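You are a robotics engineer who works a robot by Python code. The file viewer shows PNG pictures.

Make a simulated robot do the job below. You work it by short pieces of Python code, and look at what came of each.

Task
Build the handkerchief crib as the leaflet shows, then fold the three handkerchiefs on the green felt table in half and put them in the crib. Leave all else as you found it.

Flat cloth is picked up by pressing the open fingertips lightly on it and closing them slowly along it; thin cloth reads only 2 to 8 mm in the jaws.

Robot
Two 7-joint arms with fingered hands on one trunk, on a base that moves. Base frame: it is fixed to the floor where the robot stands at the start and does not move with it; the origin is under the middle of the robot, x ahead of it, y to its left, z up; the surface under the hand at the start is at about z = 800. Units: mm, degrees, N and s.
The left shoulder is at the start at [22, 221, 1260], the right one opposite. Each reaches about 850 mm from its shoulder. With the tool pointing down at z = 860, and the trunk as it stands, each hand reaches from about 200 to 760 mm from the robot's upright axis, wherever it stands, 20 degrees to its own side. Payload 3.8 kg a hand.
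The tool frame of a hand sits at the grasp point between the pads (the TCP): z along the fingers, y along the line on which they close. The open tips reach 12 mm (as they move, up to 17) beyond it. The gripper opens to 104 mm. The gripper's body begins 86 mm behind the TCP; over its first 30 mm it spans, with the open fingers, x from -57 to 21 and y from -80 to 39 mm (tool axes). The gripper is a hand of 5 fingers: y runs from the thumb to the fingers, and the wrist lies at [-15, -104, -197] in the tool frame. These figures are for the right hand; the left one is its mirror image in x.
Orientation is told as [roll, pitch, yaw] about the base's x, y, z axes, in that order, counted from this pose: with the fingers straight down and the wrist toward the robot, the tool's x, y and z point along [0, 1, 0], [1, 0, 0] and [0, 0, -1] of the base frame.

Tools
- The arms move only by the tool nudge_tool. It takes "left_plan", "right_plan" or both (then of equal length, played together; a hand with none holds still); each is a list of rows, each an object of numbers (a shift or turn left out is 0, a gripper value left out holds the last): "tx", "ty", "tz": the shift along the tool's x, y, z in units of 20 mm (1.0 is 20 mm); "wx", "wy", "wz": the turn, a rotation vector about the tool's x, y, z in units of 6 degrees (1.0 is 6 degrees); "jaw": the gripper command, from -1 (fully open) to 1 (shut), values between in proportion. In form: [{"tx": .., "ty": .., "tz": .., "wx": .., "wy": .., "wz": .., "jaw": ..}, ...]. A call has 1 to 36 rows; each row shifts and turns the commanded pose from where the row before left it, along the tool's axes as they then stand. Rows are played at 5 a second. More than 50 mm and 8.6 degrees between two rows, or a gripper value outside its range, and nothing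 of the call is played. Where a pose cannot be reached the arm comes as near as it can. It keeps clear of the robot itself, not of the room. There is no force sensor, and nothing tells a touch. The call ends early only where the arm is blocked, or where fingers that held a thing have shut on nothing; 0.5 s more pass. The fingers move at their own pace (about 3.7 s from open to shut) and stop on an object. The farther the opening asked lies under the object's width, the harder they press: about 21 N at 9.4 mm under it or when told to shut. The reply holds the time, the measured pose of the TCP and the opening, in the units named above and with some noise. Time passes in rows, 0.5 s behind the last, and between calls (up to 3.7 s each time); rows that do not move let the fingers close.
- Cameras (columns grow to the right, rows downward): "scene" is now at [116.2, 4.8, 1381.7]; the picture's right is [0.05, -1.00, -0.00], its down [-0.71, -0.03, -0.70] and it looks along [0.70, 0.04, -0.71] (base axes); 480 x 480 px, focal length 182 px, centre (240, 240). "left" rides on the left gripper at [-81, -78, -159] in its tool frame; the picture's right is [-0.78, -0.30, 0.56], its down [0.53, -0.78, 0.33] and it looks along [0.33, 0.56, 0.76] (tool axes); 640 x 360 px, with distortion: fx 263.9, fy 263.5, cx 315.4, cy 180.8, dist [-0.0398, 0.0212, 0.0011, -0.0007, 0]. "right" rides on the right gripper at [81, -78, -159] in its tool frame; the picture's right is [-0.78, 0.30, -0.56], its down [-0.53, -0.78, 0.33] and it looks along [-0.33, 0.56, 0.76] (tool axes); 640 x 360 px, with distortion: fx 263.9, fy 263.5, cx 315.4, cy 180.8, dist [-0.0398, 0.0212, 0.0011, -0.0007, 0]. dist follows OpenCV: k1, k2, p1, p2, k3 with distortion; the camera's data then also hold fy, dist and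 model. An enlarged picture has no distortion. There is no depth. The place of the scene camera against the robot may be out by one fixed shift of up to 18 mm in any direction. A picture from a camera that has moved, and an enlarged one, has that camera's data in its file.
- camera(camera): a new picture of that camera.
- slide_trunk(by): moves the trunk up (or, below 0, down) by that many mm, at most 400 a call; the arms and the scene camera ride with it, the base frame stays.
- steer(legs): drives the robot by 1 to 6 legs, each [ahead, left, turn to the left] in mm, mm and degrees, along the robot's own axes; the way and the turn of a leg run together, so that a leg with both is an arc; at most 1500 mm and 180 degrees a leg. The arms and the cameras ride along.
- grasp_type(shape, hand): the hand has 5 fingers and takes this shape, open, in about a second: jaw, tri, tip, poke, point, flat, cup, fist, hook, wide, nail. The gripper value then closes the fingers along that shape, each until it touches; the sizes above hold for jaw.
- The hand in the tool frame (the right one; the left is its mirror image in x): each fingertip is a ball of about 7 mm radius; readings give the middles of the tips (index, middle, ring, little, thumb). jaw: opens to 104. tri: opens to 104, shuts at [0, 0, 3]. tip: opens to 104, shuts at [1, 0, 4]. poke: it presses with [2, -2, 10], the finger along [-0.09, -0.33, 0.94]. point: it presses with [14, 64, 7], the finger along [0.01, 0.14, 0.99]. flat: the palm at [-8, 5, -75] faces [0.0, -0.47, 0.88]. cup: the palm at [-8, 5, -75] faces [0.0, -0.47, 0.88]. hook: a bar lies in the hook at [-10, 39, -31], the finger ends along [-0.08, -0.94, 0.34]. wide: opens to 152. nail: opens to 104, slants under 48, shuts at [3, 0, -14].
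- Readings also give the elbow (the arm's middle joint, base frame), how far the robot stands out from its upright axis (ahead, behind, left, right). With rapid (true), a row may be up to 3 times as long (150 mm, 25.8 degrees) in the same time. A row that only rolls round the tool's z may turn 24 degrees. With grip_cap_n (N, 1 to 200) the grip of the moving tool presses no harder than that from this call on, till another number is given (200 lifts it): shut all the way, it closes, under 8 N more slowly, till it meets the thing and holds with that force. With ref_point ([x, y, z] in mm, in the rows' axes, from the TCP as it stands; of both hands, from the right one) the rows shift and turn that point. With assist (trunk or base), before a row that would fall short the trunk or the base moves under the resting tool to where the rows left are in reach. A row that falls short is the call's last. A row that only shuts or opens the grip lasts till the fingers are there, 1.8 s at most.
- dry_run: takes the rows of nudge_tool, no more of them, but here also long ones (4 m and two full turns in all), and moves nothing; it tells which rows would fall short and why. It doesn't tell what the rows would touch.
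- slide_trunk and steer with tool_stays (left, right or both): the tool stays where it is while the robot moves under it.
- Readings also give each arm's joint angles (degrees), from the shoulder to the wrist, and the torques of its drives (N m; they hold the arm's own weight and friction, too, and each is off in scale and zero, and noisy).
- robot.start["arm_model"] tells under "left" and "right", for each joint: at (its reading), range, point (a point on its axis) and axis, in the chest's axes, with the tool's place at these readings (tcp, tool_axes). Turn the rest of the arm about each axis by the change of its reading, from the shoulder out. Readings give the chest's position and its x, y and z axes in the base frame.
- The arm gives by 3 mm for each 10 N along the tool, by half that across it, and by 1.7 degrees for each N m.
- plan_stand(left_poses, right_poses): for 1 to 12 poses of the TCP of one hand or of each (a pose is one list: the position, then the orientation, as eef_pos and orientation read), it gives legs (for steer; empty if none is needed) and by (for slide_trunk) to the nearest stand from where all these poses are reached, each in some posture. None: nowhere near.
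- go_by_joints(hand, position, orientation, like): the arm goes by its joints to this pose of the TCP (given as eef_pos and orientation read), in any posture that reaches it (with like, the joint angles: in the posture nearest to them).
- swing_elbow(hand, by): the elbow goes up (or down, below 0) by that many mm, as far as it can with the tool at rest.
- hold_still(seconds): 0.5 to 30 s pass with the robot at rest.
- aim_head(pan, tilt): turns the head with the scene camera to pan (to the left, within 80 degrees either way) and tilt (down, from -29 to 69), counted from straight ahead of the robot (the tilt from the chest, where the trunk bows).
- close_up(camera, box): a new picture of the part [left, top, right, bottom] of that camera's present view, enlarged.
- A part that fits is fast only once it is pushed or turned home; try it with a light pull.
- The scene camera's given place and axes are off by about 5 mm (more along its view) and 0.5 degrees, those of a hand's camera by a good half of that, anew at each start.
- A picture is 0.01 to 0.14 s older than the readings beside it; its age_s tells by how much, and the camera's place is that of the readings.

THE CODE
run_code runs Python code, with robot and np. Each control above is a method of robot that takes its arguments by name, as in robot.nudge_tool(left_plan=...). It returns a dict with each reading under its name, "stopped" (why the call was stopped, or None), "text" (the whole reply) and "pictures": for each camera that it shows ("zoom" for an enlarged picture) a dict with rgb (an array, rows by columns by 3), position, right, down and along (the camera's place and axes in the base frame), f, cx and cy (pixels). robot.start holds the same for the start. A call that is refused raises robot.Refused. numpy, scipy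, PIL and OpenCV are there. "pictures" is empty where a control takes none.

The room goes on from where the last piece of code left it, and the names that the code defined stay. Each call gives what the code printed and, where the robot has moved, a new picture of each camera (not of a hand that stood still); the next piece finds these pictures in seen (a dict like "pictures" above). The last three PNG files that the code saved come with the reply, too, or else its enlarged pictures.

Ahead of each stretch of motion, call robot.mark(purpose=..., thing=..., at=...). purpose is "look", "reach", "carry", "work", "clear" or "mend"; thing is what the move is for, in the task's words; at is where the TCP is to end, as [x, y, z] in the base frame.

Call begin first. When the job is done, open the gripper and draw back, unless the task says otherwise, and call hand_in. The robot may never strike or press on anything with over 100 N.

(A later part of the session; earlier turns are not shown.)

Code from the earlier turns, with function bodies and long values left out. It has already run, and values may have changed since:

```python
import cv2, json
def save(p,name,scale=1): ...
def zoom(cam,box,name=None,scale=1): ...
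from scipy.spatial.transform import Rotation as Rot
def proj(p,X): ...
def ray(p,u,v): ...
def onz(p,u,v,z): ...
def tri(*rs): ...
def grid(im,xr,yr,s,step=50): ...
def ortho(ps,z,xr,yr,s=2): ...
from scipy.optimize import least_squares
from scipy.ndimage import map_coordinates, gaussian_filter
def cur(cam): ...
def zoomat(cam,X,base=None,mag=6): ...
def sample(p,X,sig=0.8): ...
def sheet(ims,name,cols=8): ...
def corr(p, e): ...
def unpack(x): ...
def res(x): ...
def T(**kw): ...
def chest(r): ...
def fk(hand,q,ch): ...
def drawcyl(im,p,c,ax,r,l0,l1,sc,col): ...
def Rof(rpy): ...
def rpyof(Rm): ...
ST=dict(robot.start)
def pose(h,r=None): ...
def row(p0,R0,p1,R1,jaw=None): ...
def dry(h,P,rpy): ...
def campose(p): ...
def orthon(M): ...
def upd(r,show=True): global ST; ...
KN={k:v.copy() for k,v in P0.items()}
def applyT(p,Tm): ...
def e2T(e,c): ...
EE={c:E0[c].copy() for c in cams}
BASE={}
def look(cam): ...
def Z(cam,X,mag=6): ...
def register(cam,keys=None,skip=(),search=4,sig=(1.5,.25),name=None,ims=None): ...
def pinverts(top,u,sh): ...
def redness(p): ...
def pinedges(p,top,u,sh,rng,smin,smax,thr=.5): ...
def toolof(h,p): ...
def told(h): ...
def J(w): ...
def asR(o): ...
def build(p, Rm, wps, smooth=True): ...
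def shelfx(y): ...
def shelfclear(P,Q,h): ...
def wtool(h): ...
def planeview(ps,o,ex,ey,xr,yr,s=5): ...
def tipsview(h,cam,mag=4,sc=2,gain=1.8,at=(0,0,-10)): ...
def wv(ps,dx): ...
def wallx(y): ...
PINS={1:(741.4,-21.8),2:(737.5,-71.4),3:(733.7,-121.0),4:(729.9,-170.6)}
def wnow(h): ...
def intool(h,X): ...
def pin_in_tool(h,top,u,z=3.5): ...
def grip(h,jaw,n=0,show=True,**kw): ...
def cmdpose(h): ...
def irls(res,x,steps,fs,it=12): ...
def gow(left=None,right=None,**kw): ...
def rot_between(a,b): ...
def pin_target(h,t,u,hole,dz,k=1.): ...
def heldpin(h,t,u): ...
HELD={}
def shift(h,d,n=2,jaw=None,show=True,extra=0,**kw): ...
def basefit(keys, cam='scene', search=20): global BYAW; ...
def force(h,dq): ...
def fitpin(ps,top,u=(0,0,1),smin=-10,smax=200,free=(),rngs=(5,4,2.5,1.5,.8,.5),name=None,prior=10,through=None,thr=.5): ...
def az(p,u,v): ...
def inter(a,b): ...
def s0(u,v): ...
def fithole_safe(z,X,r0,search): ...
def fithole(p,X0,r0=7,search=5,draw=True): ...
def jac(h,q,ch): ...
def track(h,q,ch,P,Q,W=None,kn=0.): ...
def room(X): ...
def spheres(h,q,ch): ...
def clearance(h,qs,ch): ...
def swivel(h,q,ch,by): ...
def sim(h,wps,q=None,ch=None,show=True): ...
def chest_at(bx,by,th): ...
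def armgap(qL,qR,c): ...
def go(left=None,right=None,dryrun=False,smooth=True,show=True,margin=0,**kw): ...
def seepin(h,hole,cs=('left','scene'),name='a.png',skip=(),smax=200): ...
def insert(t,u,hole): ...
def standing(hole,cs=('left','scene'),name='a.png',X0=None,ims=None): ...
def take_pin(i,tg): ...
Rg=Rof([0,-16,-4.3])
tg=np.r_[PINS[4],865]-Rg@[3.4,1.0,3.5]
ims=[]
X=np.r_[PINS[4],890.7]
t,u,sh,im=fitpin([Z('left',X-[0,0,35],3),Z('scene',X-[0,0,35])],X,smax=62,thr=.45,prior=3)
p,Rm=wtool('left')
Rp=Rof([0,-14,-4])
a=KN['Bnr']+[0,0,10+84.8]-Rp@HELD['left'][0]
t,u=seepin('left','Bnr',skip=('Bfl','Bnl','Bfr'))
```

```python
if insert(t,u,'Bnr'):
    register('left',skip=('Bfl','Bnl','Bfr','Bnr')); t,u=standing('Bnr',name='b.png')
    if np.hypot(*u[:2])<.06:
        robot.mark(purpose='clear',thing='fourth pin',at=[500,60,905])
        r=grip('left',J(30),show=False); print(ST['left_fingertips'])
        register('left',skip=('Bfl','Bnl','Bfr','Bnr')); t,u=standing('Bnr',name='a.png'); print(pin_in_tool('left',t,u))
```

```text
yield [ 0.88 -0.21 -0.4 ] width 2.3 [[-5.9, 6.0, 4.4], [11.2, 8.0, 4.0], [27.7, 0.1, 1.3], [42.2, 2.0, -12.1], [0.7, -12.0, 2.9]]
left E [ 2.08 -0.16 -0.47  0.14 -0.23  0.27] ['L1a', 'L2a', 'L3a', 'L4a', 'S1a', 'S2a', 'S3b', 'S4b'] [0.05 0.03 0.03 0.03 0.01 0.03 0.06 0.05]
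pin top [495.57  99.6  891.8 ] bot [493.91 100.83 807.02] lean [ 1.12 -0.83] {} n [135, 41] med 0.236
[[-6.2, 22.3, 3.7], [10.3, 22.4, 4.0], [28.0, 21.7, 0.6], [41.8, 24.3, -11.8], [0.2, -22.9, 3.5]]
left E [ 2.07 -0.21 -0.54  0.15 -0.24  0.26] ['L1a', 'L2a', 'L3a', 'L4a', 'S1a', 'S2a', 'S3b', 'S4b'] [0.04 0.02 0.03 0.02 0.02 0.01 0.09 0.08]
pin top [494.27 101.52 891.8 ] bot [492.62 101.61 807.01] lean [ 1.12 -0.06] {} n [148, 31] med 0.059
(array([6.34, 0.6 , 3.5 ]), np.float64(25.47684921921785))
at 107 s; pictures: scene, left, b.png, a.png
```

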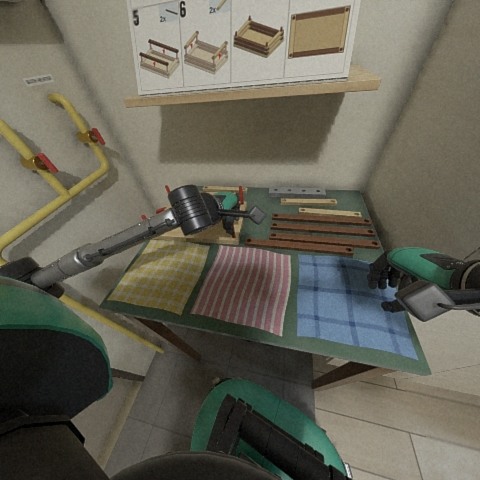

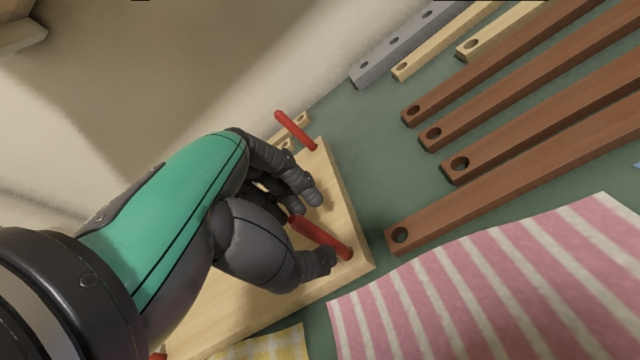

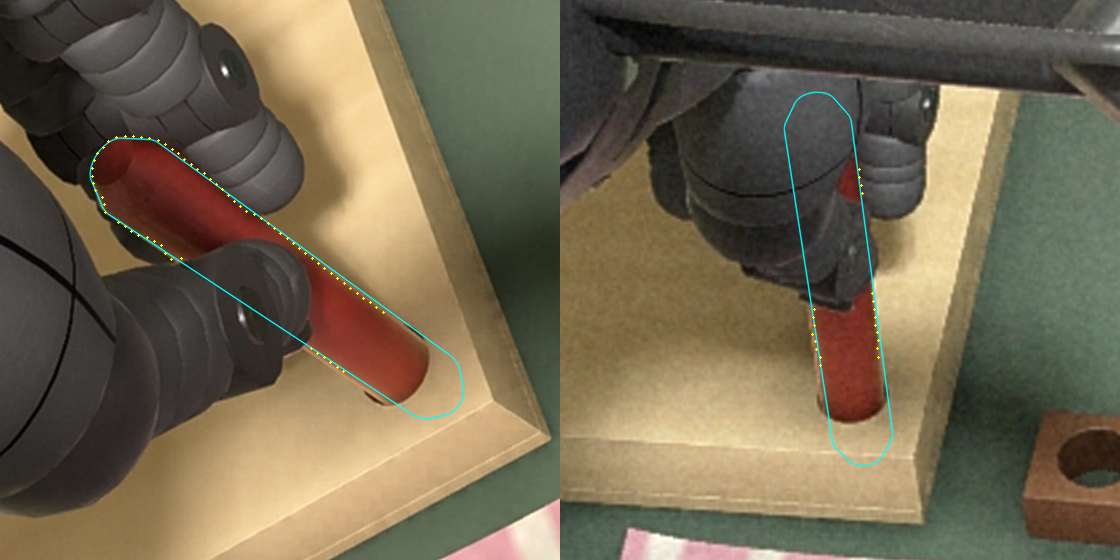

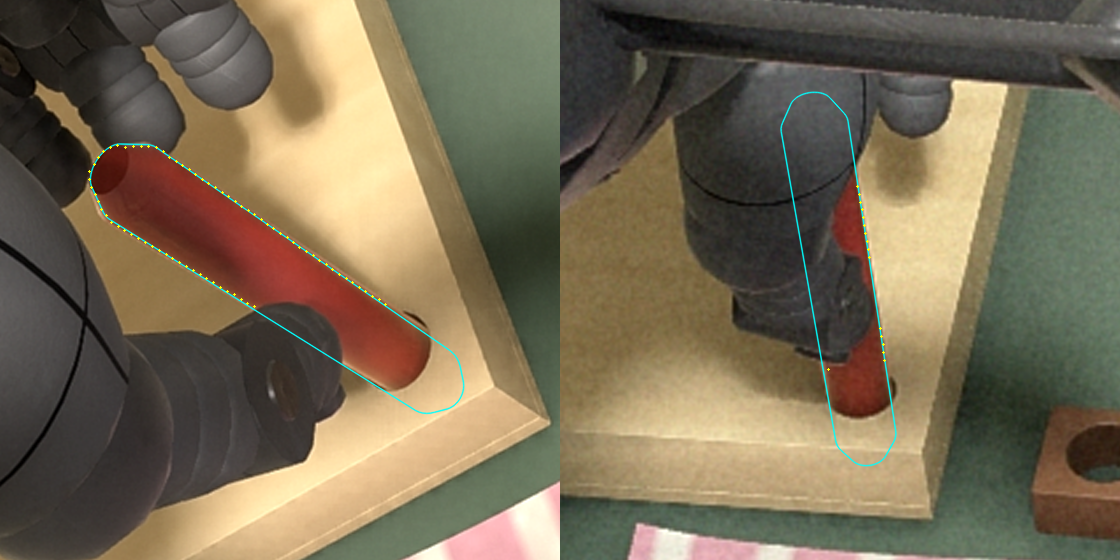

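```python
PINK=('Bfl','Bnl','Bfr','Bnr'); KB={k:KN.pop(k) for k in PINK}
def standing(hole,cs=('left','scene'),name='a.png',X0=None,ims=None,smax=62):
    X=KB[hole]+[0,0,70] if X0 is None else X0
    for c in cs: look(c)
    ps=[Z(c,X-[0,0,25],3 if c=='left' else 6) for c in cs]
    t,u,sh,im=fitpin([q for q in ps if q is not None],X,X-KB[hole],smax=smax,name=name,through=KB[hole],thr=.45,prior=np.array([4,4,.03]),rngs=(9,6,4,2.5,1.5,.8,.5))
    if ims is not None: ims+=im
    return t,u
def slatpose(k,pitch=-3,along=4.0,across=1.0,z=810.8):
    a,b=KN[k+'a'],KN[k+'b']; c=(a+b)/2; d=(a-b)/np.linalg.norm(a-b); yaw=np.degrees(np.arctan2(-d[0],d[1]))
    Rm=Rof([0,pitch,yaw]); p=c-Rm@[along,across,3.0]; p[2]=z; return p,Rm
tg,Rs=slatpose('L3'); print(tg,rpyof(Rs))
robot.mark(purpose='reach',thing='first long slat',at=list(tg))
p,Rm=wnow('left')
r=gow(left=[(p+[1,0,38],None,2),(p+[8,-55,40],Rof([0,-11,-4.3]),2),(tg+[-3,15,42],Rs,7,J(29)),(tg+[0,-1,20],Rs,1)])
register('left',search=5); register('scene')
p,Rm=wtool('left'); print(p,rpyof(Rm),ST['left_fingertips'])
ims=[]
for k in PINK: standing(k,cs=('scene',),name=None,ims=ims)
sheet(ims,'a.png',4)
```

```text
[ 546.48 -155.09  810.8 ] [-0.   -3.   -4.35]
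left rows 13 {'table': (55, 'elbow', 8)}
t 109.8 stopped None
left [543.9, -157.0, 829.2] [0.0, -2.7, -4.5] w 30.0 q [60.4, 13.3, -50.1, 88.6, 10.0, -92.5, 60.0] elb [315.0, 158.9, 925.0]
right [304.6, -204.1, 885.3] [-0.2, -0.2, 5.1] w 23.4 q [45.1, 42.0, -39.7, 140.0, 39.5, -94.2, 39.5] elb [8.1, -440.9, 921.9]
drop L4a 2.92
left E [ 1.34  1.78 -0.17  0.22 -0.25  0.45] ['L1b', 'L2a', 'L2b', 'L3a', 'L3b', 'L4b', 'S1b', 'S2b'] [0.07 0.06 0.08 0.05 0.05 0.04 0.08 0.02]
scene E [10.29  2.67 -3.84  0.12 -0.42 -0.34] ['L1b', 'L2a', 'L2b', 'L3b', 'L4b', 'S1b', 'S2a', 'S3b', 'S4a', 'S4b'] [0.09 0.02 0.05 0.04 0.06 0.04 0.04 0.03 0.03 0.05]
[ 545.27 -154.01  829.78] [ 0.19 -2.95 -4.02] [[-6.2, 20.6, 3.7], [10.8, 21.4, 4.0], [28.0, 21.7, 0.6], [42.7, 25.0, -11.9], [0.2, -22.9, 3.5]]
pin top [664.48 361.22 892.2 ] bot [664.72 361.21 807.4 ] lean [-0.16  0.01] {} n [138] med 0.027
pin top [503.63 367.27 892.2 ] bot [503.95 367.38 807.4 ] lean [-0.22 -0.08] {} n [156] med 0.033
pin top [654.09  95.44 892.2 ] bot [654.57  95.8  807.4 ] lean [-0.33 -0.24] {} n [138] med 0.067
pin top [493.51 101.42 892.2 ] bot [493.59 101.61 807.4 ] lean [-0.06 -0.13] {} n [97] med 0.049
at 110 s; pictures: scene, left
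```

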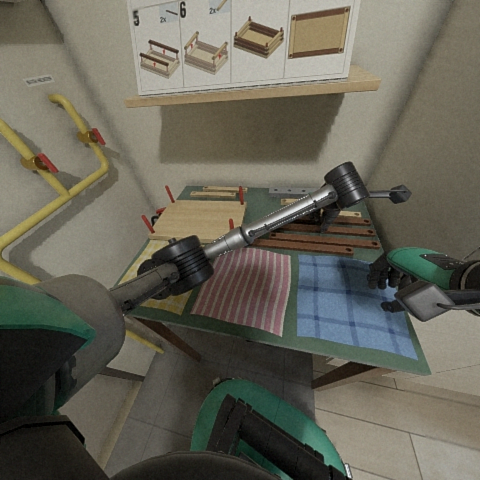

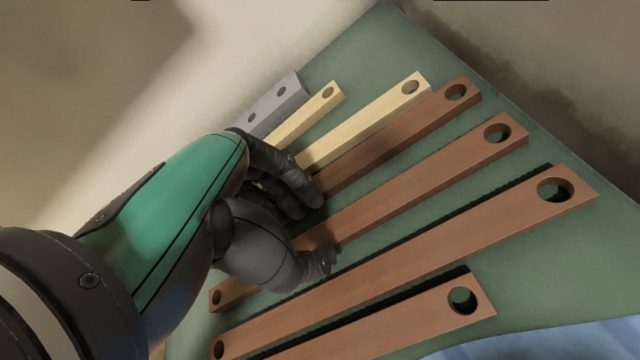

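```python
TOP={'Bfl':np.array([664.5,361.2,892.2]),'Bnl':np.array([503.6,367.3,892.2]),'Bfr':np.array([654.1,95.4,892.2]),'Bnr':np.array([493.5,101.4,892.2])}
r=gow(left=[(tg+[0,0,8],Rs,1),(tg,Rs,2)],show=False)
print('yield',told('left')[0]-cmdpose('left')[0])
register('left',search=4); p,Rm=wtool('left'); print(p,tg)
r=grip('left',1,show=False,grip_cap_n=10); print(ST['left_gripper_width'],ST['left_fingertips'])
A3,B3=KN.pop('L3a'),KN.pop('L3b')
register('left',search=4); p,Rm=wtool('left'); print(p,rpyof(Rm)); ims=[]
for X in(A3,B3):
    Xf,rr,im=fithole(Z('left',X),X,7.17,search=8); print(Xf-X,rr,intool('left',Xf)); ims.append(im)
sheet(ims,'b.png')
save(np.clip(Z('left',p,3)['rgb']*1.5,0,255).astype(np.uint8),'a.png',2)
```

```text
yield [0.12 0.37 1.23]
drop S1a 4.41
left E [ 1.58  1.75 -0.17  0.24 -0.26  0.45] ['L1b', 'L2a', 'L2b', 'L3a', 'L3b', 'L4b', 'S1b', 'S2b'] [0.08 0.06 0.08 0.06 0.03 0.06 0.06 0.03]
[ 546.76 -154.55  812.79] [ 546.48 -155.09  810.8 ]
16.8 [[-6.1, 14.9, 4.0], [11.5, 15.2, 3.7], [27.6, 14.2, 1.4], [42.7, 12.3, -12.7], [-0.2, -16.3, 3.5]]
left E [ 1.73  1.69 -0.14  0.24 -0.27  0.45] ['L1b', 'L2a', 'L2b', 'L4b', 'S1b', 'S2b'] [0.08 0.01 0.09 0.05 0.05 0.03]
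[ 546.69 -154.4   812.3 ] [ 0.19 -2.95 -4.57]
[-2.79  0.26  0.  ] 7.083645715009443 [136.61  -2.24  -1.36]
[ 4.48 -0.32  0.  ] 7.198534949796018 [-129.92    6.07   -1.81]
at 112 s; pictures: scene, left, b.png, a.png
```

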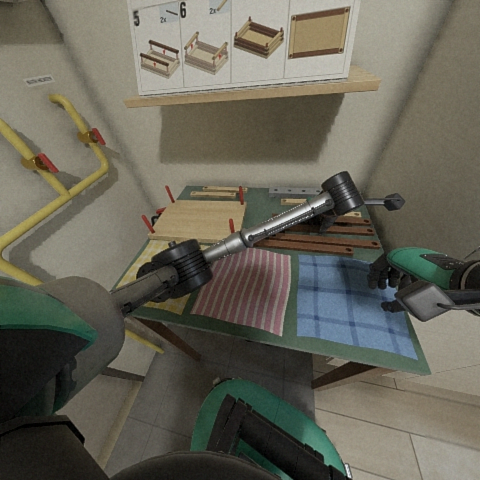

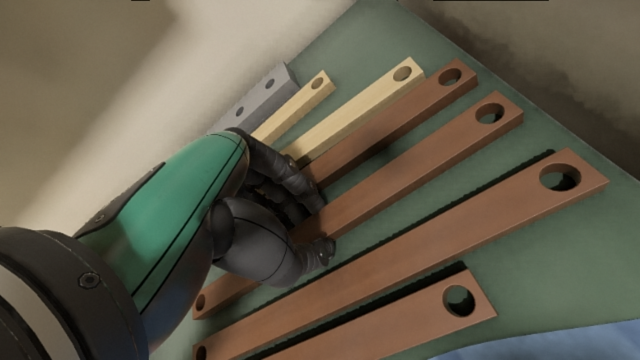

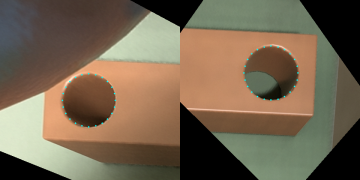

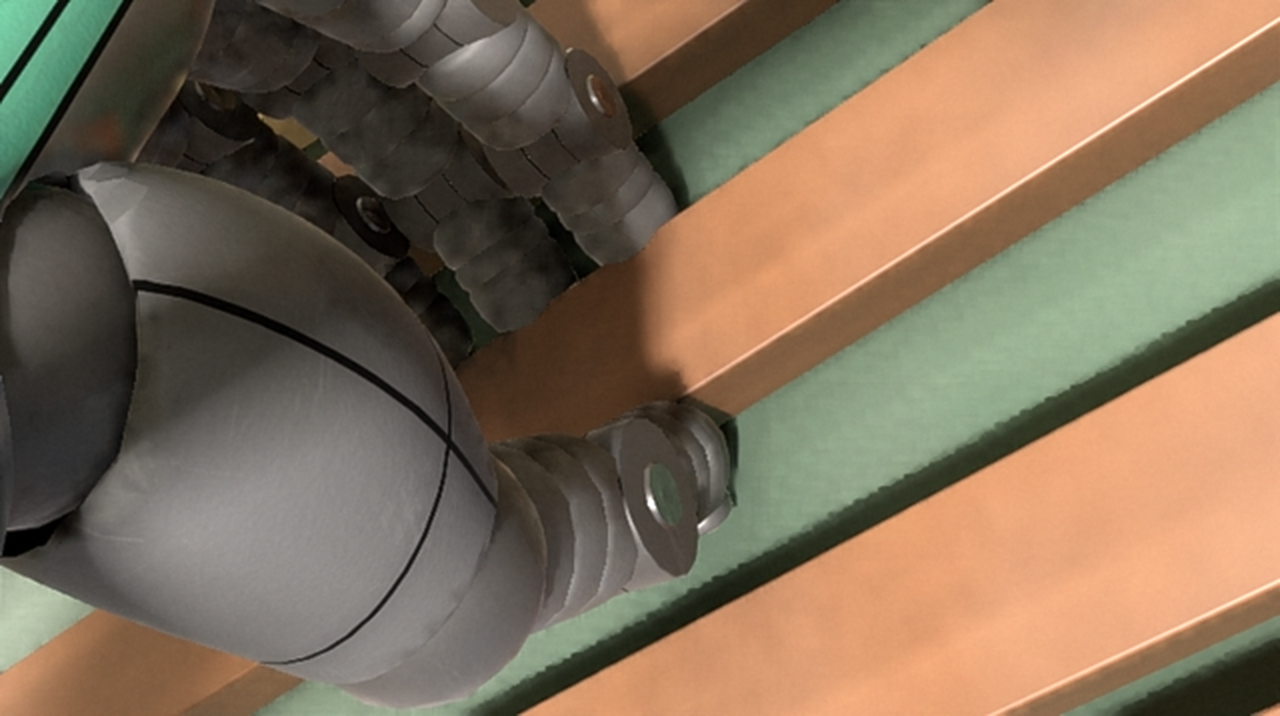

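```python
HS=dict(a=np.array([136.61,-2.24,-1.36]),b=np.array([-129.92,6.07,-1.81]),n=Rm.T@np.array([0,0,1.]),L=266.5)
def frame(a,b,n):
    e=(a-b)/np.linalg.norm(a-b); n=n-e*(n@e); n=n/np.linalg.norm(n); return (a+b)/2,np.array([e,np.cross(n,e),n]).T
def slat_target(A,B):
    c,Fm=frame(HS['a'],HS['b'],HS['n']); cw,Fw=frame(np.array(A,float),np.array(B,float),np.array([0,0,1.]))
    Rm=Fw@Fm.T; return cw-Rm@c,Rm
def seeslat(cs=('left','scene'),name='b.png',search=7,skip=(),only=None):
    for c in cs: register(c,skip=skip,search=4)
    p,Rm=wtool('left'); X0={k:p+Rm@HS[k] for k in 'ab'}; R_={'a':[],'b':[]}; ims=[]
    for c in cs:
        for k in 'ab':
            if only and (c,k) not in only: continue
            z=Z(c,X0[k])
            if z is None: continue
            Xf,rr,im=fithole(z,X0[k],7.17,search=search); ok=abs(rr-7.17)<.35
            cv2.putText(im,f'{c} {k} {rr:.2f}',(2,14),0,.5,(255,255,255) if ok else (255,0,0),1); ims.append(cv2.resize(im,None,fx=1.6,fy=1.6))
            if ok: o=np.array(z['position']); d=Xf-o; R_[k].append((o,d/np.linalg.norm(d)))
    def res(x):
        o=[(x[:3]-X0['a'])/3*.15,(x[3:]-X0['b'])/3*.15,[np.linalg.norm(x[:3]-x[3:])-HS['L']],(x[:3]+x[3:]-X0['a']-X0['b'])/2*.15]
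        for i,k in enumerate('ab'):
            for oo,d in R_[k]: o.append(np.cross(x[3*i:3*i+3]-oo,d))
        return np.concatenate(o)
    s=least_squares(res,np.r_[X0['a'],X0['b']]); A,B=s.x[:3],s.x[3:]
    HS['a']=Rm.T@(A-p); HS['b']=Rm.T@(B-p)
    if name and ims: sheet(ims,name)
    print('slat a',A,'b',B,'moved',A-X0['a'],B-X0['b'],'views',[len(R_[k]) for k in 'ab'],'res',np.abs(s.fun[10:]).max().round(2) if len(s.fun)>10 else None)
    return A,B
UP=np.array([0,0,1.])
a,Ra=slat_target(TOP['Bfl']+UP*17,TOP['Bfr']+UP*17); print(a,rpyof(Ra))
robot.mark(purpose='carry',thing='first long slat onto the far pins',at=list(a-UP*75))
r=gow(left=[(p+UP*25,None,2),([570,-95,914],Rof((rpyof(Rm)+rpyof(Ra))/2),4),(a+[-14,-45,4],Ra,9),(a,Ra,2)])
EE['left']=np.array([.6,.2,1.5,0,-.35,.4])
A,B=seeslat(); print(A-TOP['Bfl'],B-TOP['Bfr'])
```

```text
[657.24 225.1  907.51] [ 0.19 -2.95 -4.03]
left rows 18 {'table': (51, 'hand', 0), 'shelf': (17, 'wrist', 17)}
t 116.6 stopped None
left [654.5, 223.0, 904.7] [-0.1, -2.5, -4.4] w 16.8 q [43.4, 56.7, -11.9, 94.9, 44.6, -78.6, 25.0] elb [269.2, 383.0, 974.8]
right [304.6, -204.2, 885.3] [-0.2, -0.2, 5.1] w 23.4 q [45.1, 42.0, -39.6, 140.0, 39.6, -94.2, 39.6] elb [9.2, -441.2, 922.0]
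left E [-1.61  0.07  2.01 -0.19 -0.29  0.54] ['S3b', 'S4b'] [0.03 0.03]
scene E [10.51  2.86 -3.64  0.12 -0.39 -0.34] ['L1a', 'L1b', 'L2a', 'L2b', 'L4a', 'L4b', 'S1a', 'S1b', 'S2a', 'S2b', 'S3b', 'S4a', 'S4b'] [0.09 0.01 0.03 0.12 0.03 0.08 0.03 0.02 0.07 0.08 0.1  0.05 0.07]
slat a [661.15 359.83 905.17] b [649.18  93.71 912.56] moved [ 1.29  0.06 -2.24] [-0.85  0.41  3.01] views [1, 2] res 0.04
[-3.35 -1.37 12.97] [-4.92 -1.69 20.36]
at 117 s; pictures: scene, left, b.png
```

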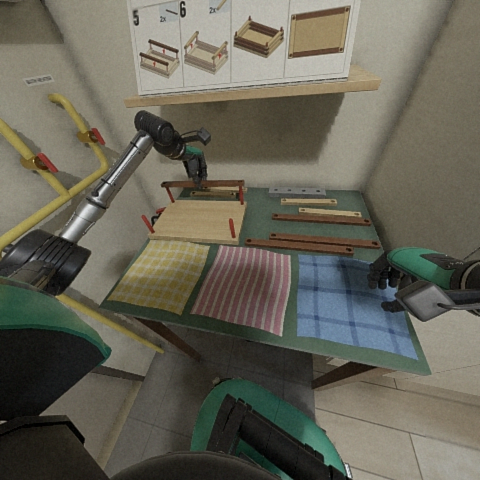

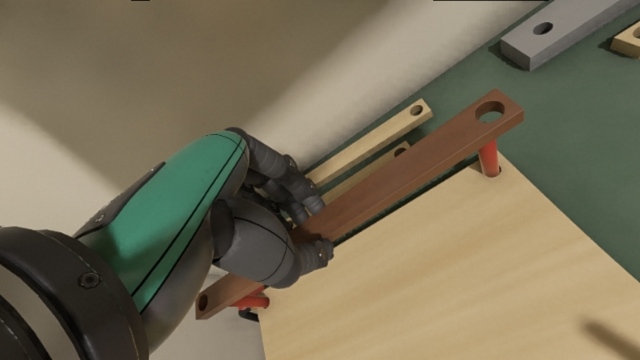

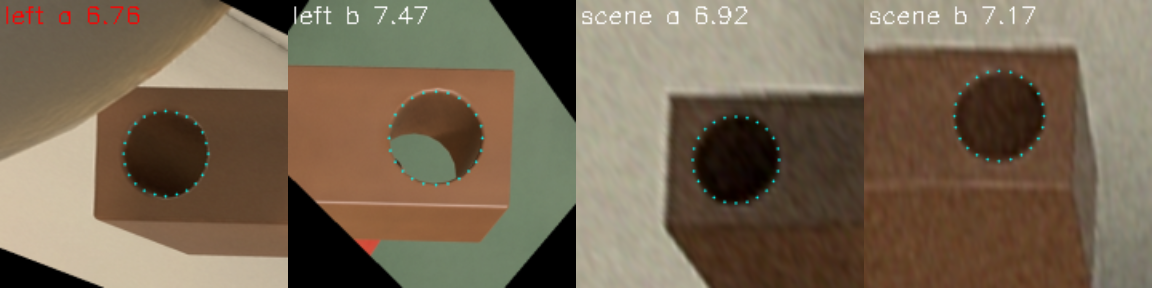

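```python
ims=[]
for i,xy in PINS.items():
    X=np.r_[xy,822.2]; Xf,rr,im=fithole(Z('scene',X),X,6.9,search=3); ims.append(im); print(i,Xf,rr)
sheet(ims,'a.png')
def edgepts(z,P0_,P1_,rng=2.0,step=2.0):
    # strongest colour edge across the projected segment; returns pixel, normal, 3D point, strength
    redness(z); g=z['_g']; h,w=g.shape[:2]; out=[]; P0_=np.array(P0_,float); P1_=np.array(P1_,float); L=np.linalg.norm(P1_-P0_); e=(P1_-P0_)/L
    for s in np.arange(0,L,step):
        X=P0_+e*s; dep=(X-z['position'])@z['along']
        if dep<30: continue
        q=proj(z,X); tq=proj(z,X+e)-q; n=np.array([tq[1],-tq[0]])/np.linalg.norm(tq); pxmm=z['f']/dep; t=np.arange(-rng*pxmm-1,rng*pxmm+1.01,.25); P=q+t[:,None]*n
        if P.min()<2 or P[:,0].max()>w-2 or P[:,1].max()>h-2: continue
        col=np.stack([map_coordinates(g[...,j],[P[:,1]-.5,P[:,0]-.5],order=1) for j in range(3)],-1); d=np.linalg.norm(col[4:]-col[:-4],axis=1); k=d.argmax()
        if 0<k<len(d)-1 and d[k]>8:
            lo,hi=max(k-4,0),min(k+5,len(d)); ww=np.clip(d[lo:hi]-.6*d[k],0,None); te=(t[2:-2][lo:hi]*ww).sum()/ww.sum(); out.append((q+te*n,n,X,1/pxmm))
    return out
# measure the base's outline against its holes with the scene camera
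c0=np.mean([KB[k] for k in PINK],0); ey=KB['Bfl']-KB['Bfr']; ey/=np.linalg.norm(ey); ex=np.array([ey[1],-ey[0],0])
im=ortho([Z('scene',c0+ex*sx*70+ey*sy*110) for sx in(-1,1) for sy in(-1,0,1)],822.2,(470,690),(70,400),4)
for sx in(-1,1):
    for sy in(-1,1):
        X=c0+ex*sx*93.5+ey*sy*146.2; cv2.circle(im,(int((400-X[1])*4),int((690-X[0])*4)),2,(0,255,255),-1)
save(im,'c.png')
for name,(s0,s1) in dict(far=((93.5,-120),(93.5,120)),near=((-93.5,-120),(-93.5,120)),right=((-60,-146.2),(60,-146.2)),left=((-60,146.2),(60,146.2))).items():
    P0_,P1_=[c0+ex*s[0]+ey*s[1] for s in(s0,s1)]; z=Z('scene',(P0_+P1_)/2); E_=edgepts(z,P0_,P1_,2)
    W=np.array([onz(z,*q,822.2)-c0 for q,n,X,k in E_]); print(name,len(W),np.median(W@ex).round(2),np.median(W@ey).round(2))
```

```text
1 [740.85 -21.83 822.2 ] 6.863940992923014
2 [737.12 -71.37 822.2 ] 6.848629374413859
3 [ 733.42 -120.93  822.2 ] 6.861697779397206
4 [ 729.75 -170.5   822.2 ] 6.872088855645184
far 120 94.3 -0.76
near 119 -94.69 -2.38
right 60 -1.29 -147.1
left 56 -4.39 147.14
at 117 s; pictures: a.png, c.png
```

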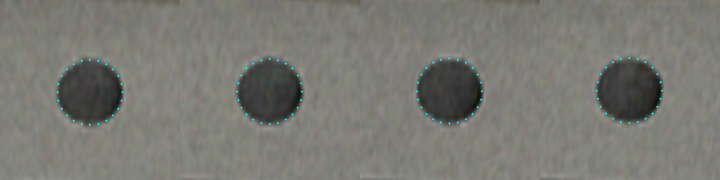

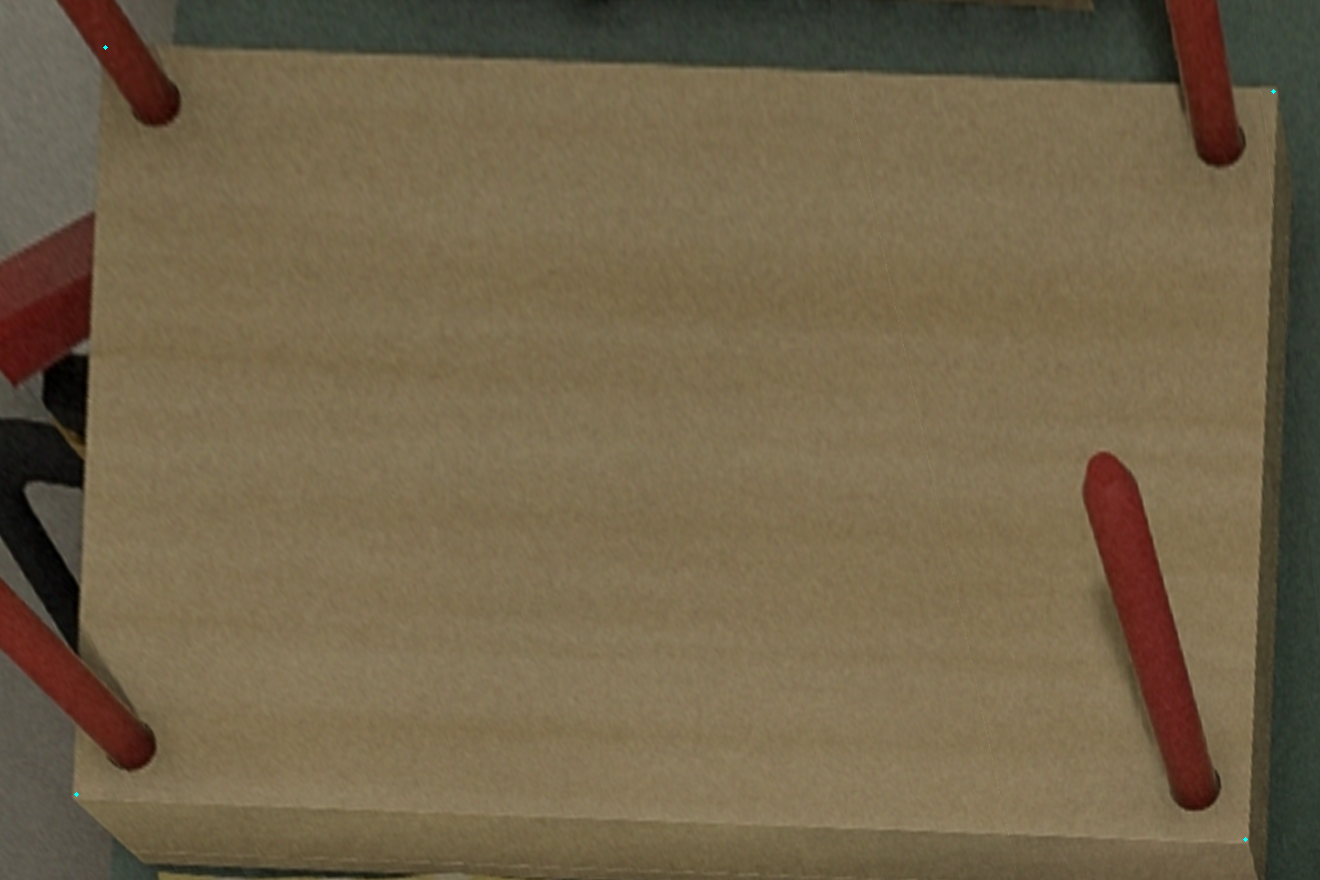

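```python
for i,X in {1:(740.85,-21.83),2:(737.12,-71.37),3:(733.42,-120.93),4:(729.75,-170.5)}.items(): KN[f'H{i}']=np.r_[X,822.2]
def radof(k): return {'B':6.47,'H':6.86}.get(k[0],7.17)
def statics(cam,skip=(),search=4,ims=None):
    ob=[]
    for k,X in KN.items():
        if k in skip: continue
        z=Z(cam,X)
        if z is None: continue
        uv=proj(z,X); h,w=z['rgb'].shape[:2]
        if not(25<uv[0]<w-25 and 25<uv[1]<h-25) or (X-z['position'])@z['along']<20: continue
        Xf,r,im=fithole(z,X,radof(k),search=search); ok=abs(r-radof(k))<.17
        if ims is not None: cv2.putText(im,cam[0]+' '+k+('' if ok else ' x'),(2,14),0,.5,(255,255,255),1); ims.append(im)
        if ok: ob.append((k,z,proj(z,Xf)))
    return ob
def baseframe():
    c0=np.mean([KB[k] for k in PINK],0); ey=KB['Bfl']-KB['Bfr']; ey/=np.linalg.norm(ey); return c0,np.array([ey[1],-ey[0],0]),ey
def baselines(cam,which=('far','near','right','left'),rng=2.5):
    c0,ex,ey=baseframe(); out=[]
    segs=dict(far=[((94.4,y),(94.4,y+40)) for y in(-140,-60,20,95)],near=[((-94.6,y),(-94.6,y+40)) for y in(-140,-60,20,95)],right=[((x,-147.1),(x+40,-147.1)) for x in(-85,-20,45)],left=[((x,147.1),(x+40,147.1)) for x in(-85,-20,45)])
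    for w in which:
        for s0,s1 in segs[w]:
            P0_,P1_=[c0+ex*s[0]+ey*s[1] for s in(s0,s1)]
            if ((P0_+P1_)/2-corr(BASE[cam],EE[cam])['position'])@BASE[cam]['along']<30: continue
            z=Z(cam,(P0_+P1_)/2,5)
            if z is None: continue
            E_=edgepts(z,P0_,P1_,rng)
            if len(E_)<10: continue
            Q=np.array([e[0] for e in E_]);N=np.array([e[1] for e in E_]);X=np.array([e[2] for e in E_]);K=np.array([e[3] for e in E_])
            d=((Q-proj(z,X))*N).sum(1)*K; s=np.arange(len(d)); co=np.polyfit(s,d,1); m=np.abs(d-np.polyval(co,s))<.15
            if m.mean()>.8 and abs(co[0])<.03: out.append((w,z,Q[m],N[m],X[m],K[m]))
    return out
def addE(cam,e): EE[cam]=np.r_[EE[cam][:3]+e[:3],np.degrees((Rot.from_rotvec(np.radians(e[3:]))*Rot.from_rotvec(np.radians(EE[cam][3:]))).as_rotvec())]
def stat_res(e,ob,ln):
    o=[]
    for k,z,uv in ob:
        q=corr(z,e); o.append((proj(q,KN[k])-uv)*np.linalg.norm(KN[k]-q['position'])/z['f']/.07)
    for w,z,Q,N,X,K in ln: o.append([(((Q-proj(corr(z,e),X))*N).sum(1)*K).mean()/.15])
    return np.concatenate(o) if o else np.zeros(0)
def register(cam,skip=(),search=4,sig=(1.5,.25),name=None,lines=(),show=True):
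    look(cam); ims=[]; ob=statics(cam,skip,search,ims); ln=baselines(cam,lines) if lines else []
    f=lambda e:np.r_[stat_res(e,ob,ln),e[:3]/sig[0],e[3:]/sig[1]]
    while True:
        e,rr=irls(f,np.zeros(6),[.05]*3+[.01]*3,30); e,rr=irls(f,e,[.05]*3+[.01]*3,3)
        r2=np.linalg.norm(rr[:2*len(ob)].reshape(-1,2),axis=1)*.07
        if len(ob)>2 and r2.max()>.4: print('drop',ob[r2.argmax()][0],r2.max().round(2)); ob.pop(r2.argmax())
        else: break
    addE(cam,e)
    if show: print(cam,'E',EE[cam],[o[0] for o in ob],'max',r2.max().round(2) if len(r2) else None,[(l[0],round(float(v)*.15,2)) for l,v in zip(ln,rr[2*len(ob):])])
    if name and ims: sheet(ims,name)
    return [(k,corr(z,e),uv) for k,z,uv in ob],[(l[0],corr(l[1],e))+l[2:] for l in ln]
def holeon(z,X,n,search):
    D=rot_between(n,UP); Tm=np.eye(4); Tm[:3,:3]=D; Tm[:3,3]=X-D@X
    Xf,rr,im=fithole(applyT(z,Tm),X,7.17,search=search); return X+D.T@(Xf-X),rr,im
def seeslat(name='b.png',search=8,skip=(),lines=('far','right','left','near'),bad=()):
    register('scene',skip=skip,show=False); ob,ln=register('left',skip=skip,lines=lines,search=5)
    p,Rm=wtool('left'); X0={k:p+Rm@HS[k] for k in 'ab'}; x=np.r_[np.zeros(6),X0['a'],X0['b']]; n0=Rm@HS['n']
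    ZZ={(c,k):Z(c,X0[k]) for c in('left','scene') for k in 'ab' if (c,k) not in bad}
    for it in range(3):
        O=[]; ims=[]; n=frame(x[6:9],x[9:12],n0)[1][:,2]
        for (c,k),z in ZZ.items():
            if z is None: continue
            X=x[6:9] if k=='a' else x[9:12]; zz=corr(z,x[:6]) if c=='left' else z
            Xf,rr,im=holeon(zz,X,n,search if it==0 else 3); ok=abs(rr-7.17)<(.7,.35,.25)[it]
            cv2.putText(im,f'{c} {k} {rr:.2f}',(2,14),0,.5,(255,255,255) if ok else (255,0,0),1); ims.append(cv2.resize(im,None,fx=1.6,fy=1.6))
            if ok: O.append((c,k,z,proj(zz,Xf),np.linalg.norm(Xf-zz['position'])*7.17/rr))
        def f(x):
            e=x[:6]; Tm=e2T(e,np.array(corr(BASE['left'],EE['left'])['position'])); Xp={k:Tm[:3,:3]@X0[k]+Tm[:3,3] for k in 'ab'}
            o=[stat_res(e,ob,ln),e[:3]/1.5,e[3:]/.25,(x[6:9]-Xp['a'])/6,(x[9:]-Xp['b'])/6,(x[6:9]+x[9:]-Xp['a']-Xp['b'])/2/1.5,[(np.linalg.norm(x[6:9]-x[9:])-HS['L'])/.15]]
            for c,k,z,uv,rg in O:
                X=x[6:9] if k=='a' else x[9:12]; q=corr(z,e) if c=='left' else z; d=np.linalg.norm(X-q['position'])
                o.append((proj(q,X)-uv)*d/z['f']/.12)
            return np.concatenate(o)
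        x,rr=irls(f,x,[.05]*3+[.01]*3+[.05]*6,30); x,rr=irls(f,x,[.05]*3+[.01]*3+[.05]*6,4)
    addE('left',x[:6]); A,B=x[6:9],x[9:12]; p,Rm=wtool('left'); old=(HS['a'],HS['b'])
    HS['a']=Rm.T@(A-p); HS['b']=Rm.T@(B-p)
    if name and ims: sheet(ims,name)
    print('slat a',A,'b',B,'slip',HS['a']-old[0],HS['b']-old[1],'views',[o[:2] for o in O],'res',(np.abs(rr[-2*len(O):]).max()*.12).round(2),'e',x[:6])
    return A,B
A,B=seeslat(); print(A-TOP['Bfl'],B-TOP['Bfr'])
ims=[]
for k in('Bfl','Bfr'): standing(k,cs=('scene',),name=None,ims=ims)
sheet(ims,'a.png')
```

```text
left E [-1.01 -0.11  2.12 -0.03 -0.23  0.37] ['S4b', 'H1'] max 0.01 [('far', 0.03), ('far', 0.02), ('right', 0.02), ('right', -0.0)]
slat a [661.28 359.87 905.16] b [649.61  93.78 912.33] slip [-0.03 -1.16  0.43] [ 0.05 -0.01  0.09] views [('left', 'a'), ('left', 'b'), ('scene', 'a'), ('scene', 'b')] res 0.06 e [ 0.29  0.12  0.05 -0.02  0.05 -0.02]
[-3.22 -1.33 12.96] [-4.49 -1.62 20.13]
pin top [689.73 377.6  892.2 ] bot [661.6  359.7  814.23] lean [19.01 12.1 ] {} n [103] med 0.131
pin top [653.04  95.54 892.2 ] bot [654.81  95.63 807.42] lean [-1.2  -0.06] {} n [127] med 0.074
at 117 s; pictures: b.png, a.png
```

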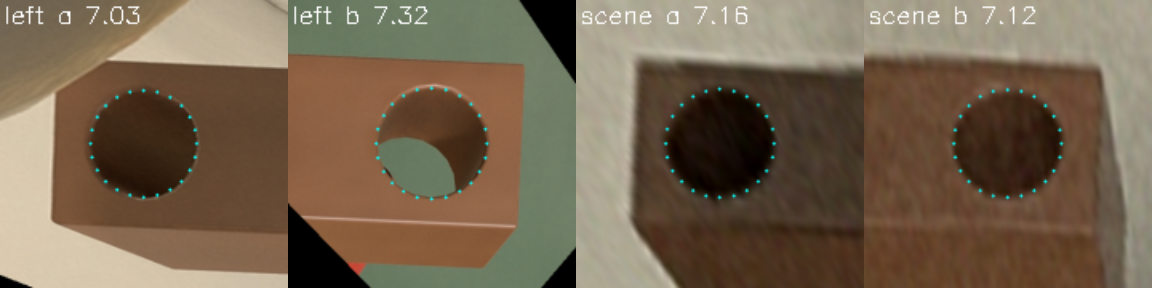

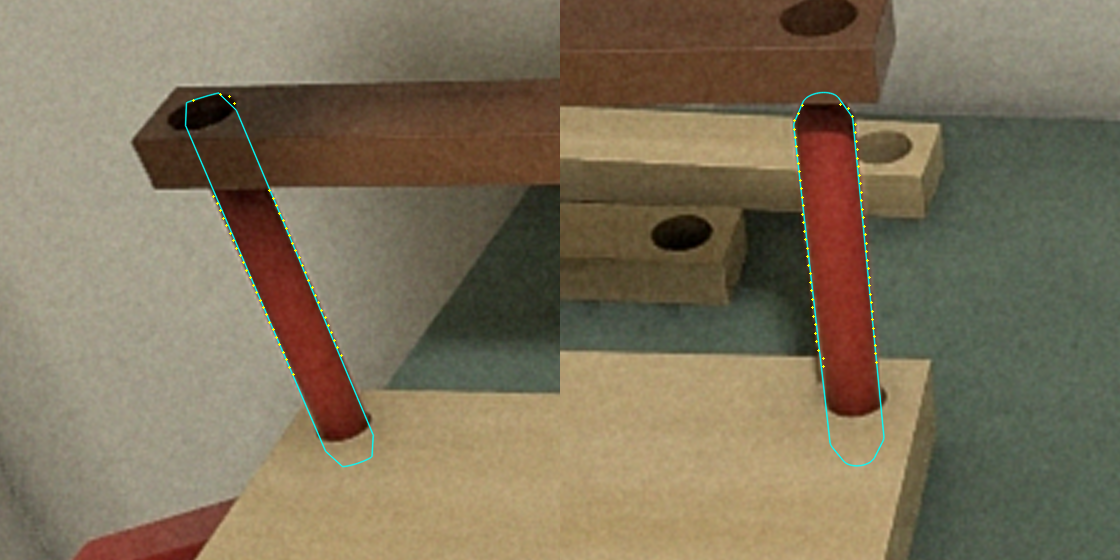

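```python
a,Ra=slat_target(TOP['Bfl']+UP*15,TOP['Bfr']+UP*15); print(a,rpyof(Ra))
r=gow(left=[(a+UP*.5,Ra,2),(a,Ra,1)],show=False,smooth=False)
A,B=seeslat(); print(A-TOP['Bfl'],B-TOP['Bfr'])
def thread(ka,kb,depth=4):
    a,Ra=slat_target(TOP[ka]+UP*12.5,TOP[kb]+UP*12.5)
    r=gow(left=[(a,Ra,1),(a-UP*(12.5+depth),Ra,3)],show=False,smooth=False)
    print('yield',told('left')[0]-cmdpose('left')[0])
    look('scene'); look('left')
    im=[cv2.resize(np.clip(Z('scene',TOP[k]-UP*15)['rgb'][120:360,120:360]*1.4,0,255).astype(np.uint8),None,fx=2,fy=2,interpolation=cv2.INTER_CUBIC) for k in(ka,kb)]
    sheet(im,'a.png')
if max(np.hypot(*(A-TOP['Bfl'])[:2]),np.hypot(*(B-TOP['Bfr'])[:2]))<3: thread('Bfl','Bfr')
```

```text
[657.61 224.85 905.34] [ 1.4  -2.92 -3.87]
left E [-0.98 -0.15  1.98 -0.05 -0.24  0.41] ['S3b', 'S4b', 'H1'] max 0.21 [('far', 0.09), ('far', 0.13), ('right', -0.02), ('right', -0.03), ('left', -0.03)]
slat a [664.14 361.09 906.07] b [655.04  94.82 908.12] slip [ 0.02 -0.04 -0.01] [ 0.03 -0.04 -0.07] views [('left', 'a'), ('left', 'b'), ('scene', 'a'), ('scene', 'b')] res 0.06 e [ 0.28  0.01  0.16 -0.    0.06 -0.01]
[-0.36 -0.11 13.87] [ 0.94 -0.58 15.92]
yield [-0.01  0.11 -0.35]
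at 119 s; pictures: scene, left, b.png, a.png
```

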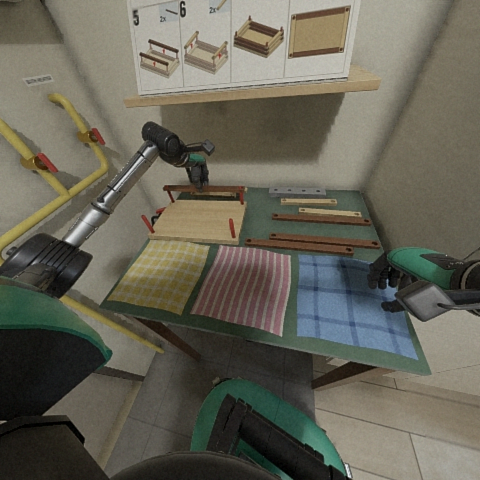

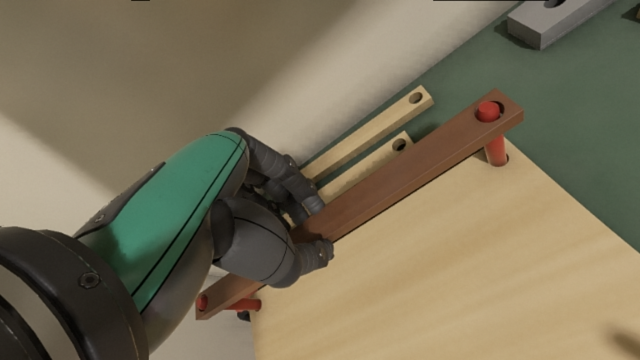

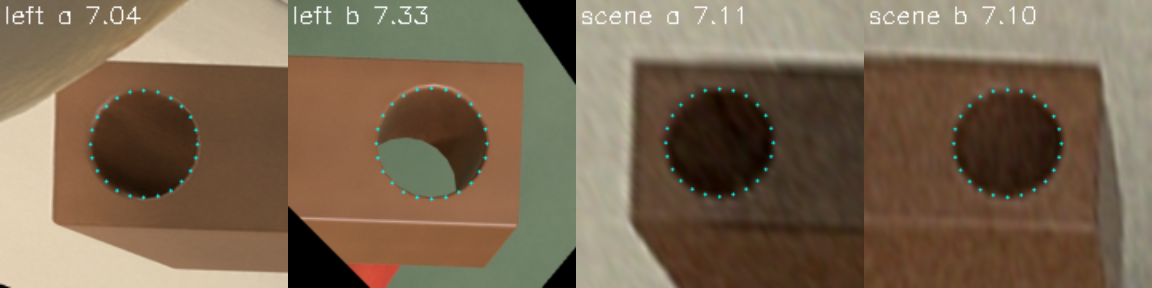

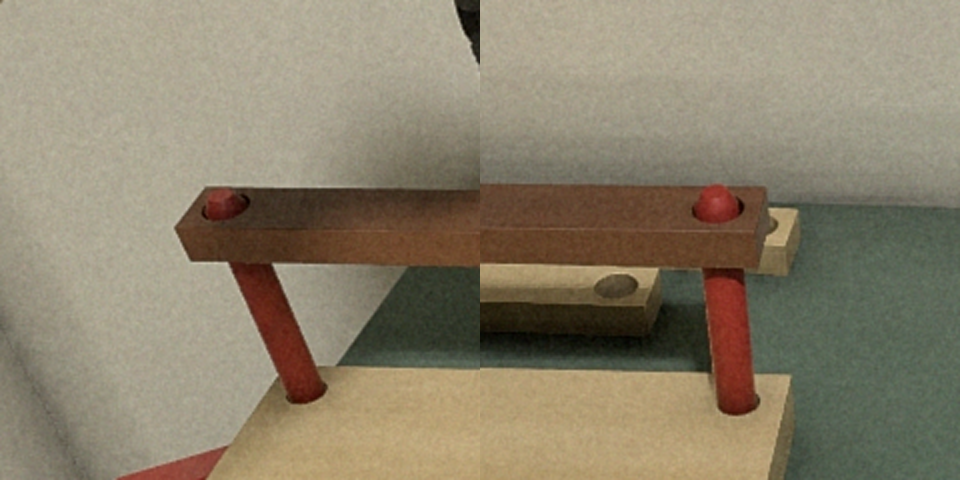

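```python
def lower(ka,kb,ztop,gap=2.5,open_=30):
    look('left'); A=np.r_[(KB[ka][:2]+TOP[ka][:2])/2,ztop+gap]; B=np.r_[(KB[kb][:2]+TOP[kb][:2])/2,ztop+gap]
    a,Ra=slat_target(A,B); p,Rm=wtool('left')
    r=gow(left=[(a,Ra,max(2,int(np.ceil((p[2]-a[2])/13))))],show=False)
    y=told('left')[0]-cmdpose('left')[0]; print('yield',y,ST['left_gripper_width'])
    assert np.linalg.norm(y)<4
    robot.mark(purpose='clear',thing='slat on the crib',at=list(a+UP*60))
    r=grip('left',J(open_),show=False); print(ST['left_gripper_width'])
    register('scene',show=False); look('left')
    im=[cv2.resize(np.clip(Z('scene',TOP[k]-UP*40)['rgb'][90:390,90:390]*1.4,0,255).astype(np.uint8),None,fx=2,fy=2,interpolation=cv2.INTER_CUBIC) for k in(ka,kb)]
    sheet(im,'a.png')
lower('Bfl','Bfr',834.2)
ims=[]
for k in PINK: standing(k,cs=('scene',),name=None,ims=ims,smax=40)
sheet(ims,'b.png',4)
```

```text
yield [-0.38  0.15  0.35] 16.4
28.1
pin top [656.74 361.34 892.2 ] bot [665.92 364.03 807.94] lean [-6.2  -1.81] {} n [92] med 0.231
pin top [503.89 367.56 892.2 ] bot [503.87 367.36 807.4 ] lean [0.01 0.14] {} n [109] med 0.021
pin top [654.29  95.62 892.2 ] bot [654.55  95.51 807.4 ] lean [-0.18  0.07] {} n [96] med 0.054
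pin top [493.64 101.71 892.2 ] bot [493.6  101.46 807.4 ] lean [0.02 0.17] {} n [102] med 0.05
at 122 s; pictures: scene, left, a.png
```

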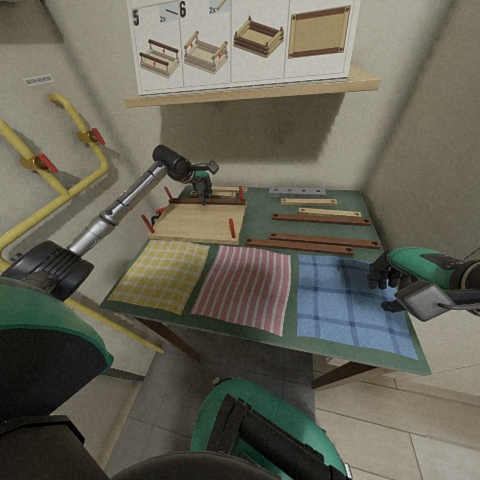

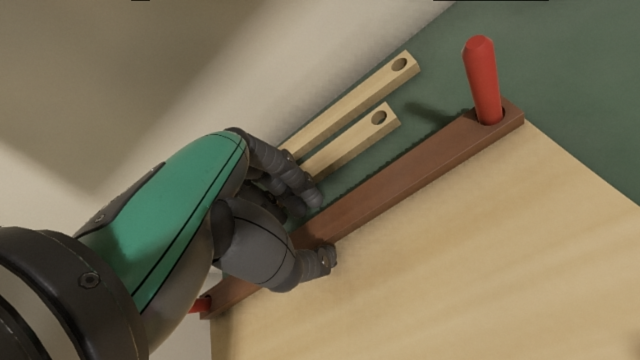

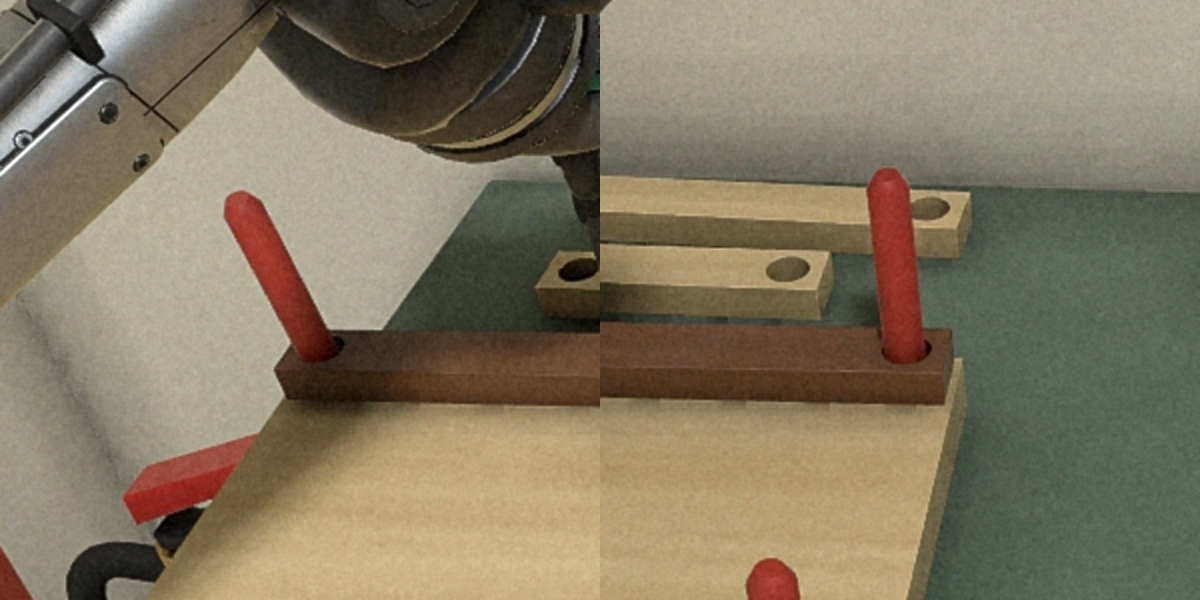

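```python
register('left',lines=('right','left','near'),skip=())
c0,ex,ey=baseframe()
for y in(-110,110):
    for nm,xo in(('near',80.5-10.9),('far',80.5+10.9)):
        P0_=c0+ex*xo+ey*(y-15)+UP*12; P1_=P0_+ey*30
        for cam in('scene','left'):
            z=Z(cam,(P0_+P1_)/2)
            if z is None: continue
            E_=edgepts(z,P0_,P1_,3)
            if len(E_)>5:
                W=np.array([onz(z,*q,834.2)-c0 for q,n,X,k in E_]); print(y,nm,cam,len(W),(np.median(W@ex)-xo).round(2),np.std(W@ex).round(2))
X=np.array([657,361,892.]); t,u,sh,ims=fitpin([Z('scene',X-UP*25),Z('left',X-UP*40,4)],X,(-.1,0,1),smax=55,name='a.png',through=KB['Bfl'],thr=.5,prior=np.array([4,4,.3]))
save(np.clip(Z('scene',KB['Bfl']+UP*15)['rgb'][160:320,160:320]*1.8,0,255).astype(np.uint8),'b.png',5)
save(np.clip(Z('left',KB['Bfl']+UP*15)['rgb']*1.8,0,255).astype(np.uint8),'c.png',2)
```

```text
left E [-0.22  0.06  2.45 -0.02 -0.23  0.42] ['S3b', 'S4b'] max 0.0 []
-110 near scene 15 0.07 0.2
-110 near left 16 1.32 0.08
-110 far scene 14 1.09 1.62
-110 far left 16 0.82 0.06
110 far left 14 -0.68 1.02
pin top [658.3  362.72 891.37] bot [663.91 360.36 806.79] lean [-3.79  1.59] {} n [124, 37] med 0.05
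at 122 s; pictures: a.png, b.png, c.png
```

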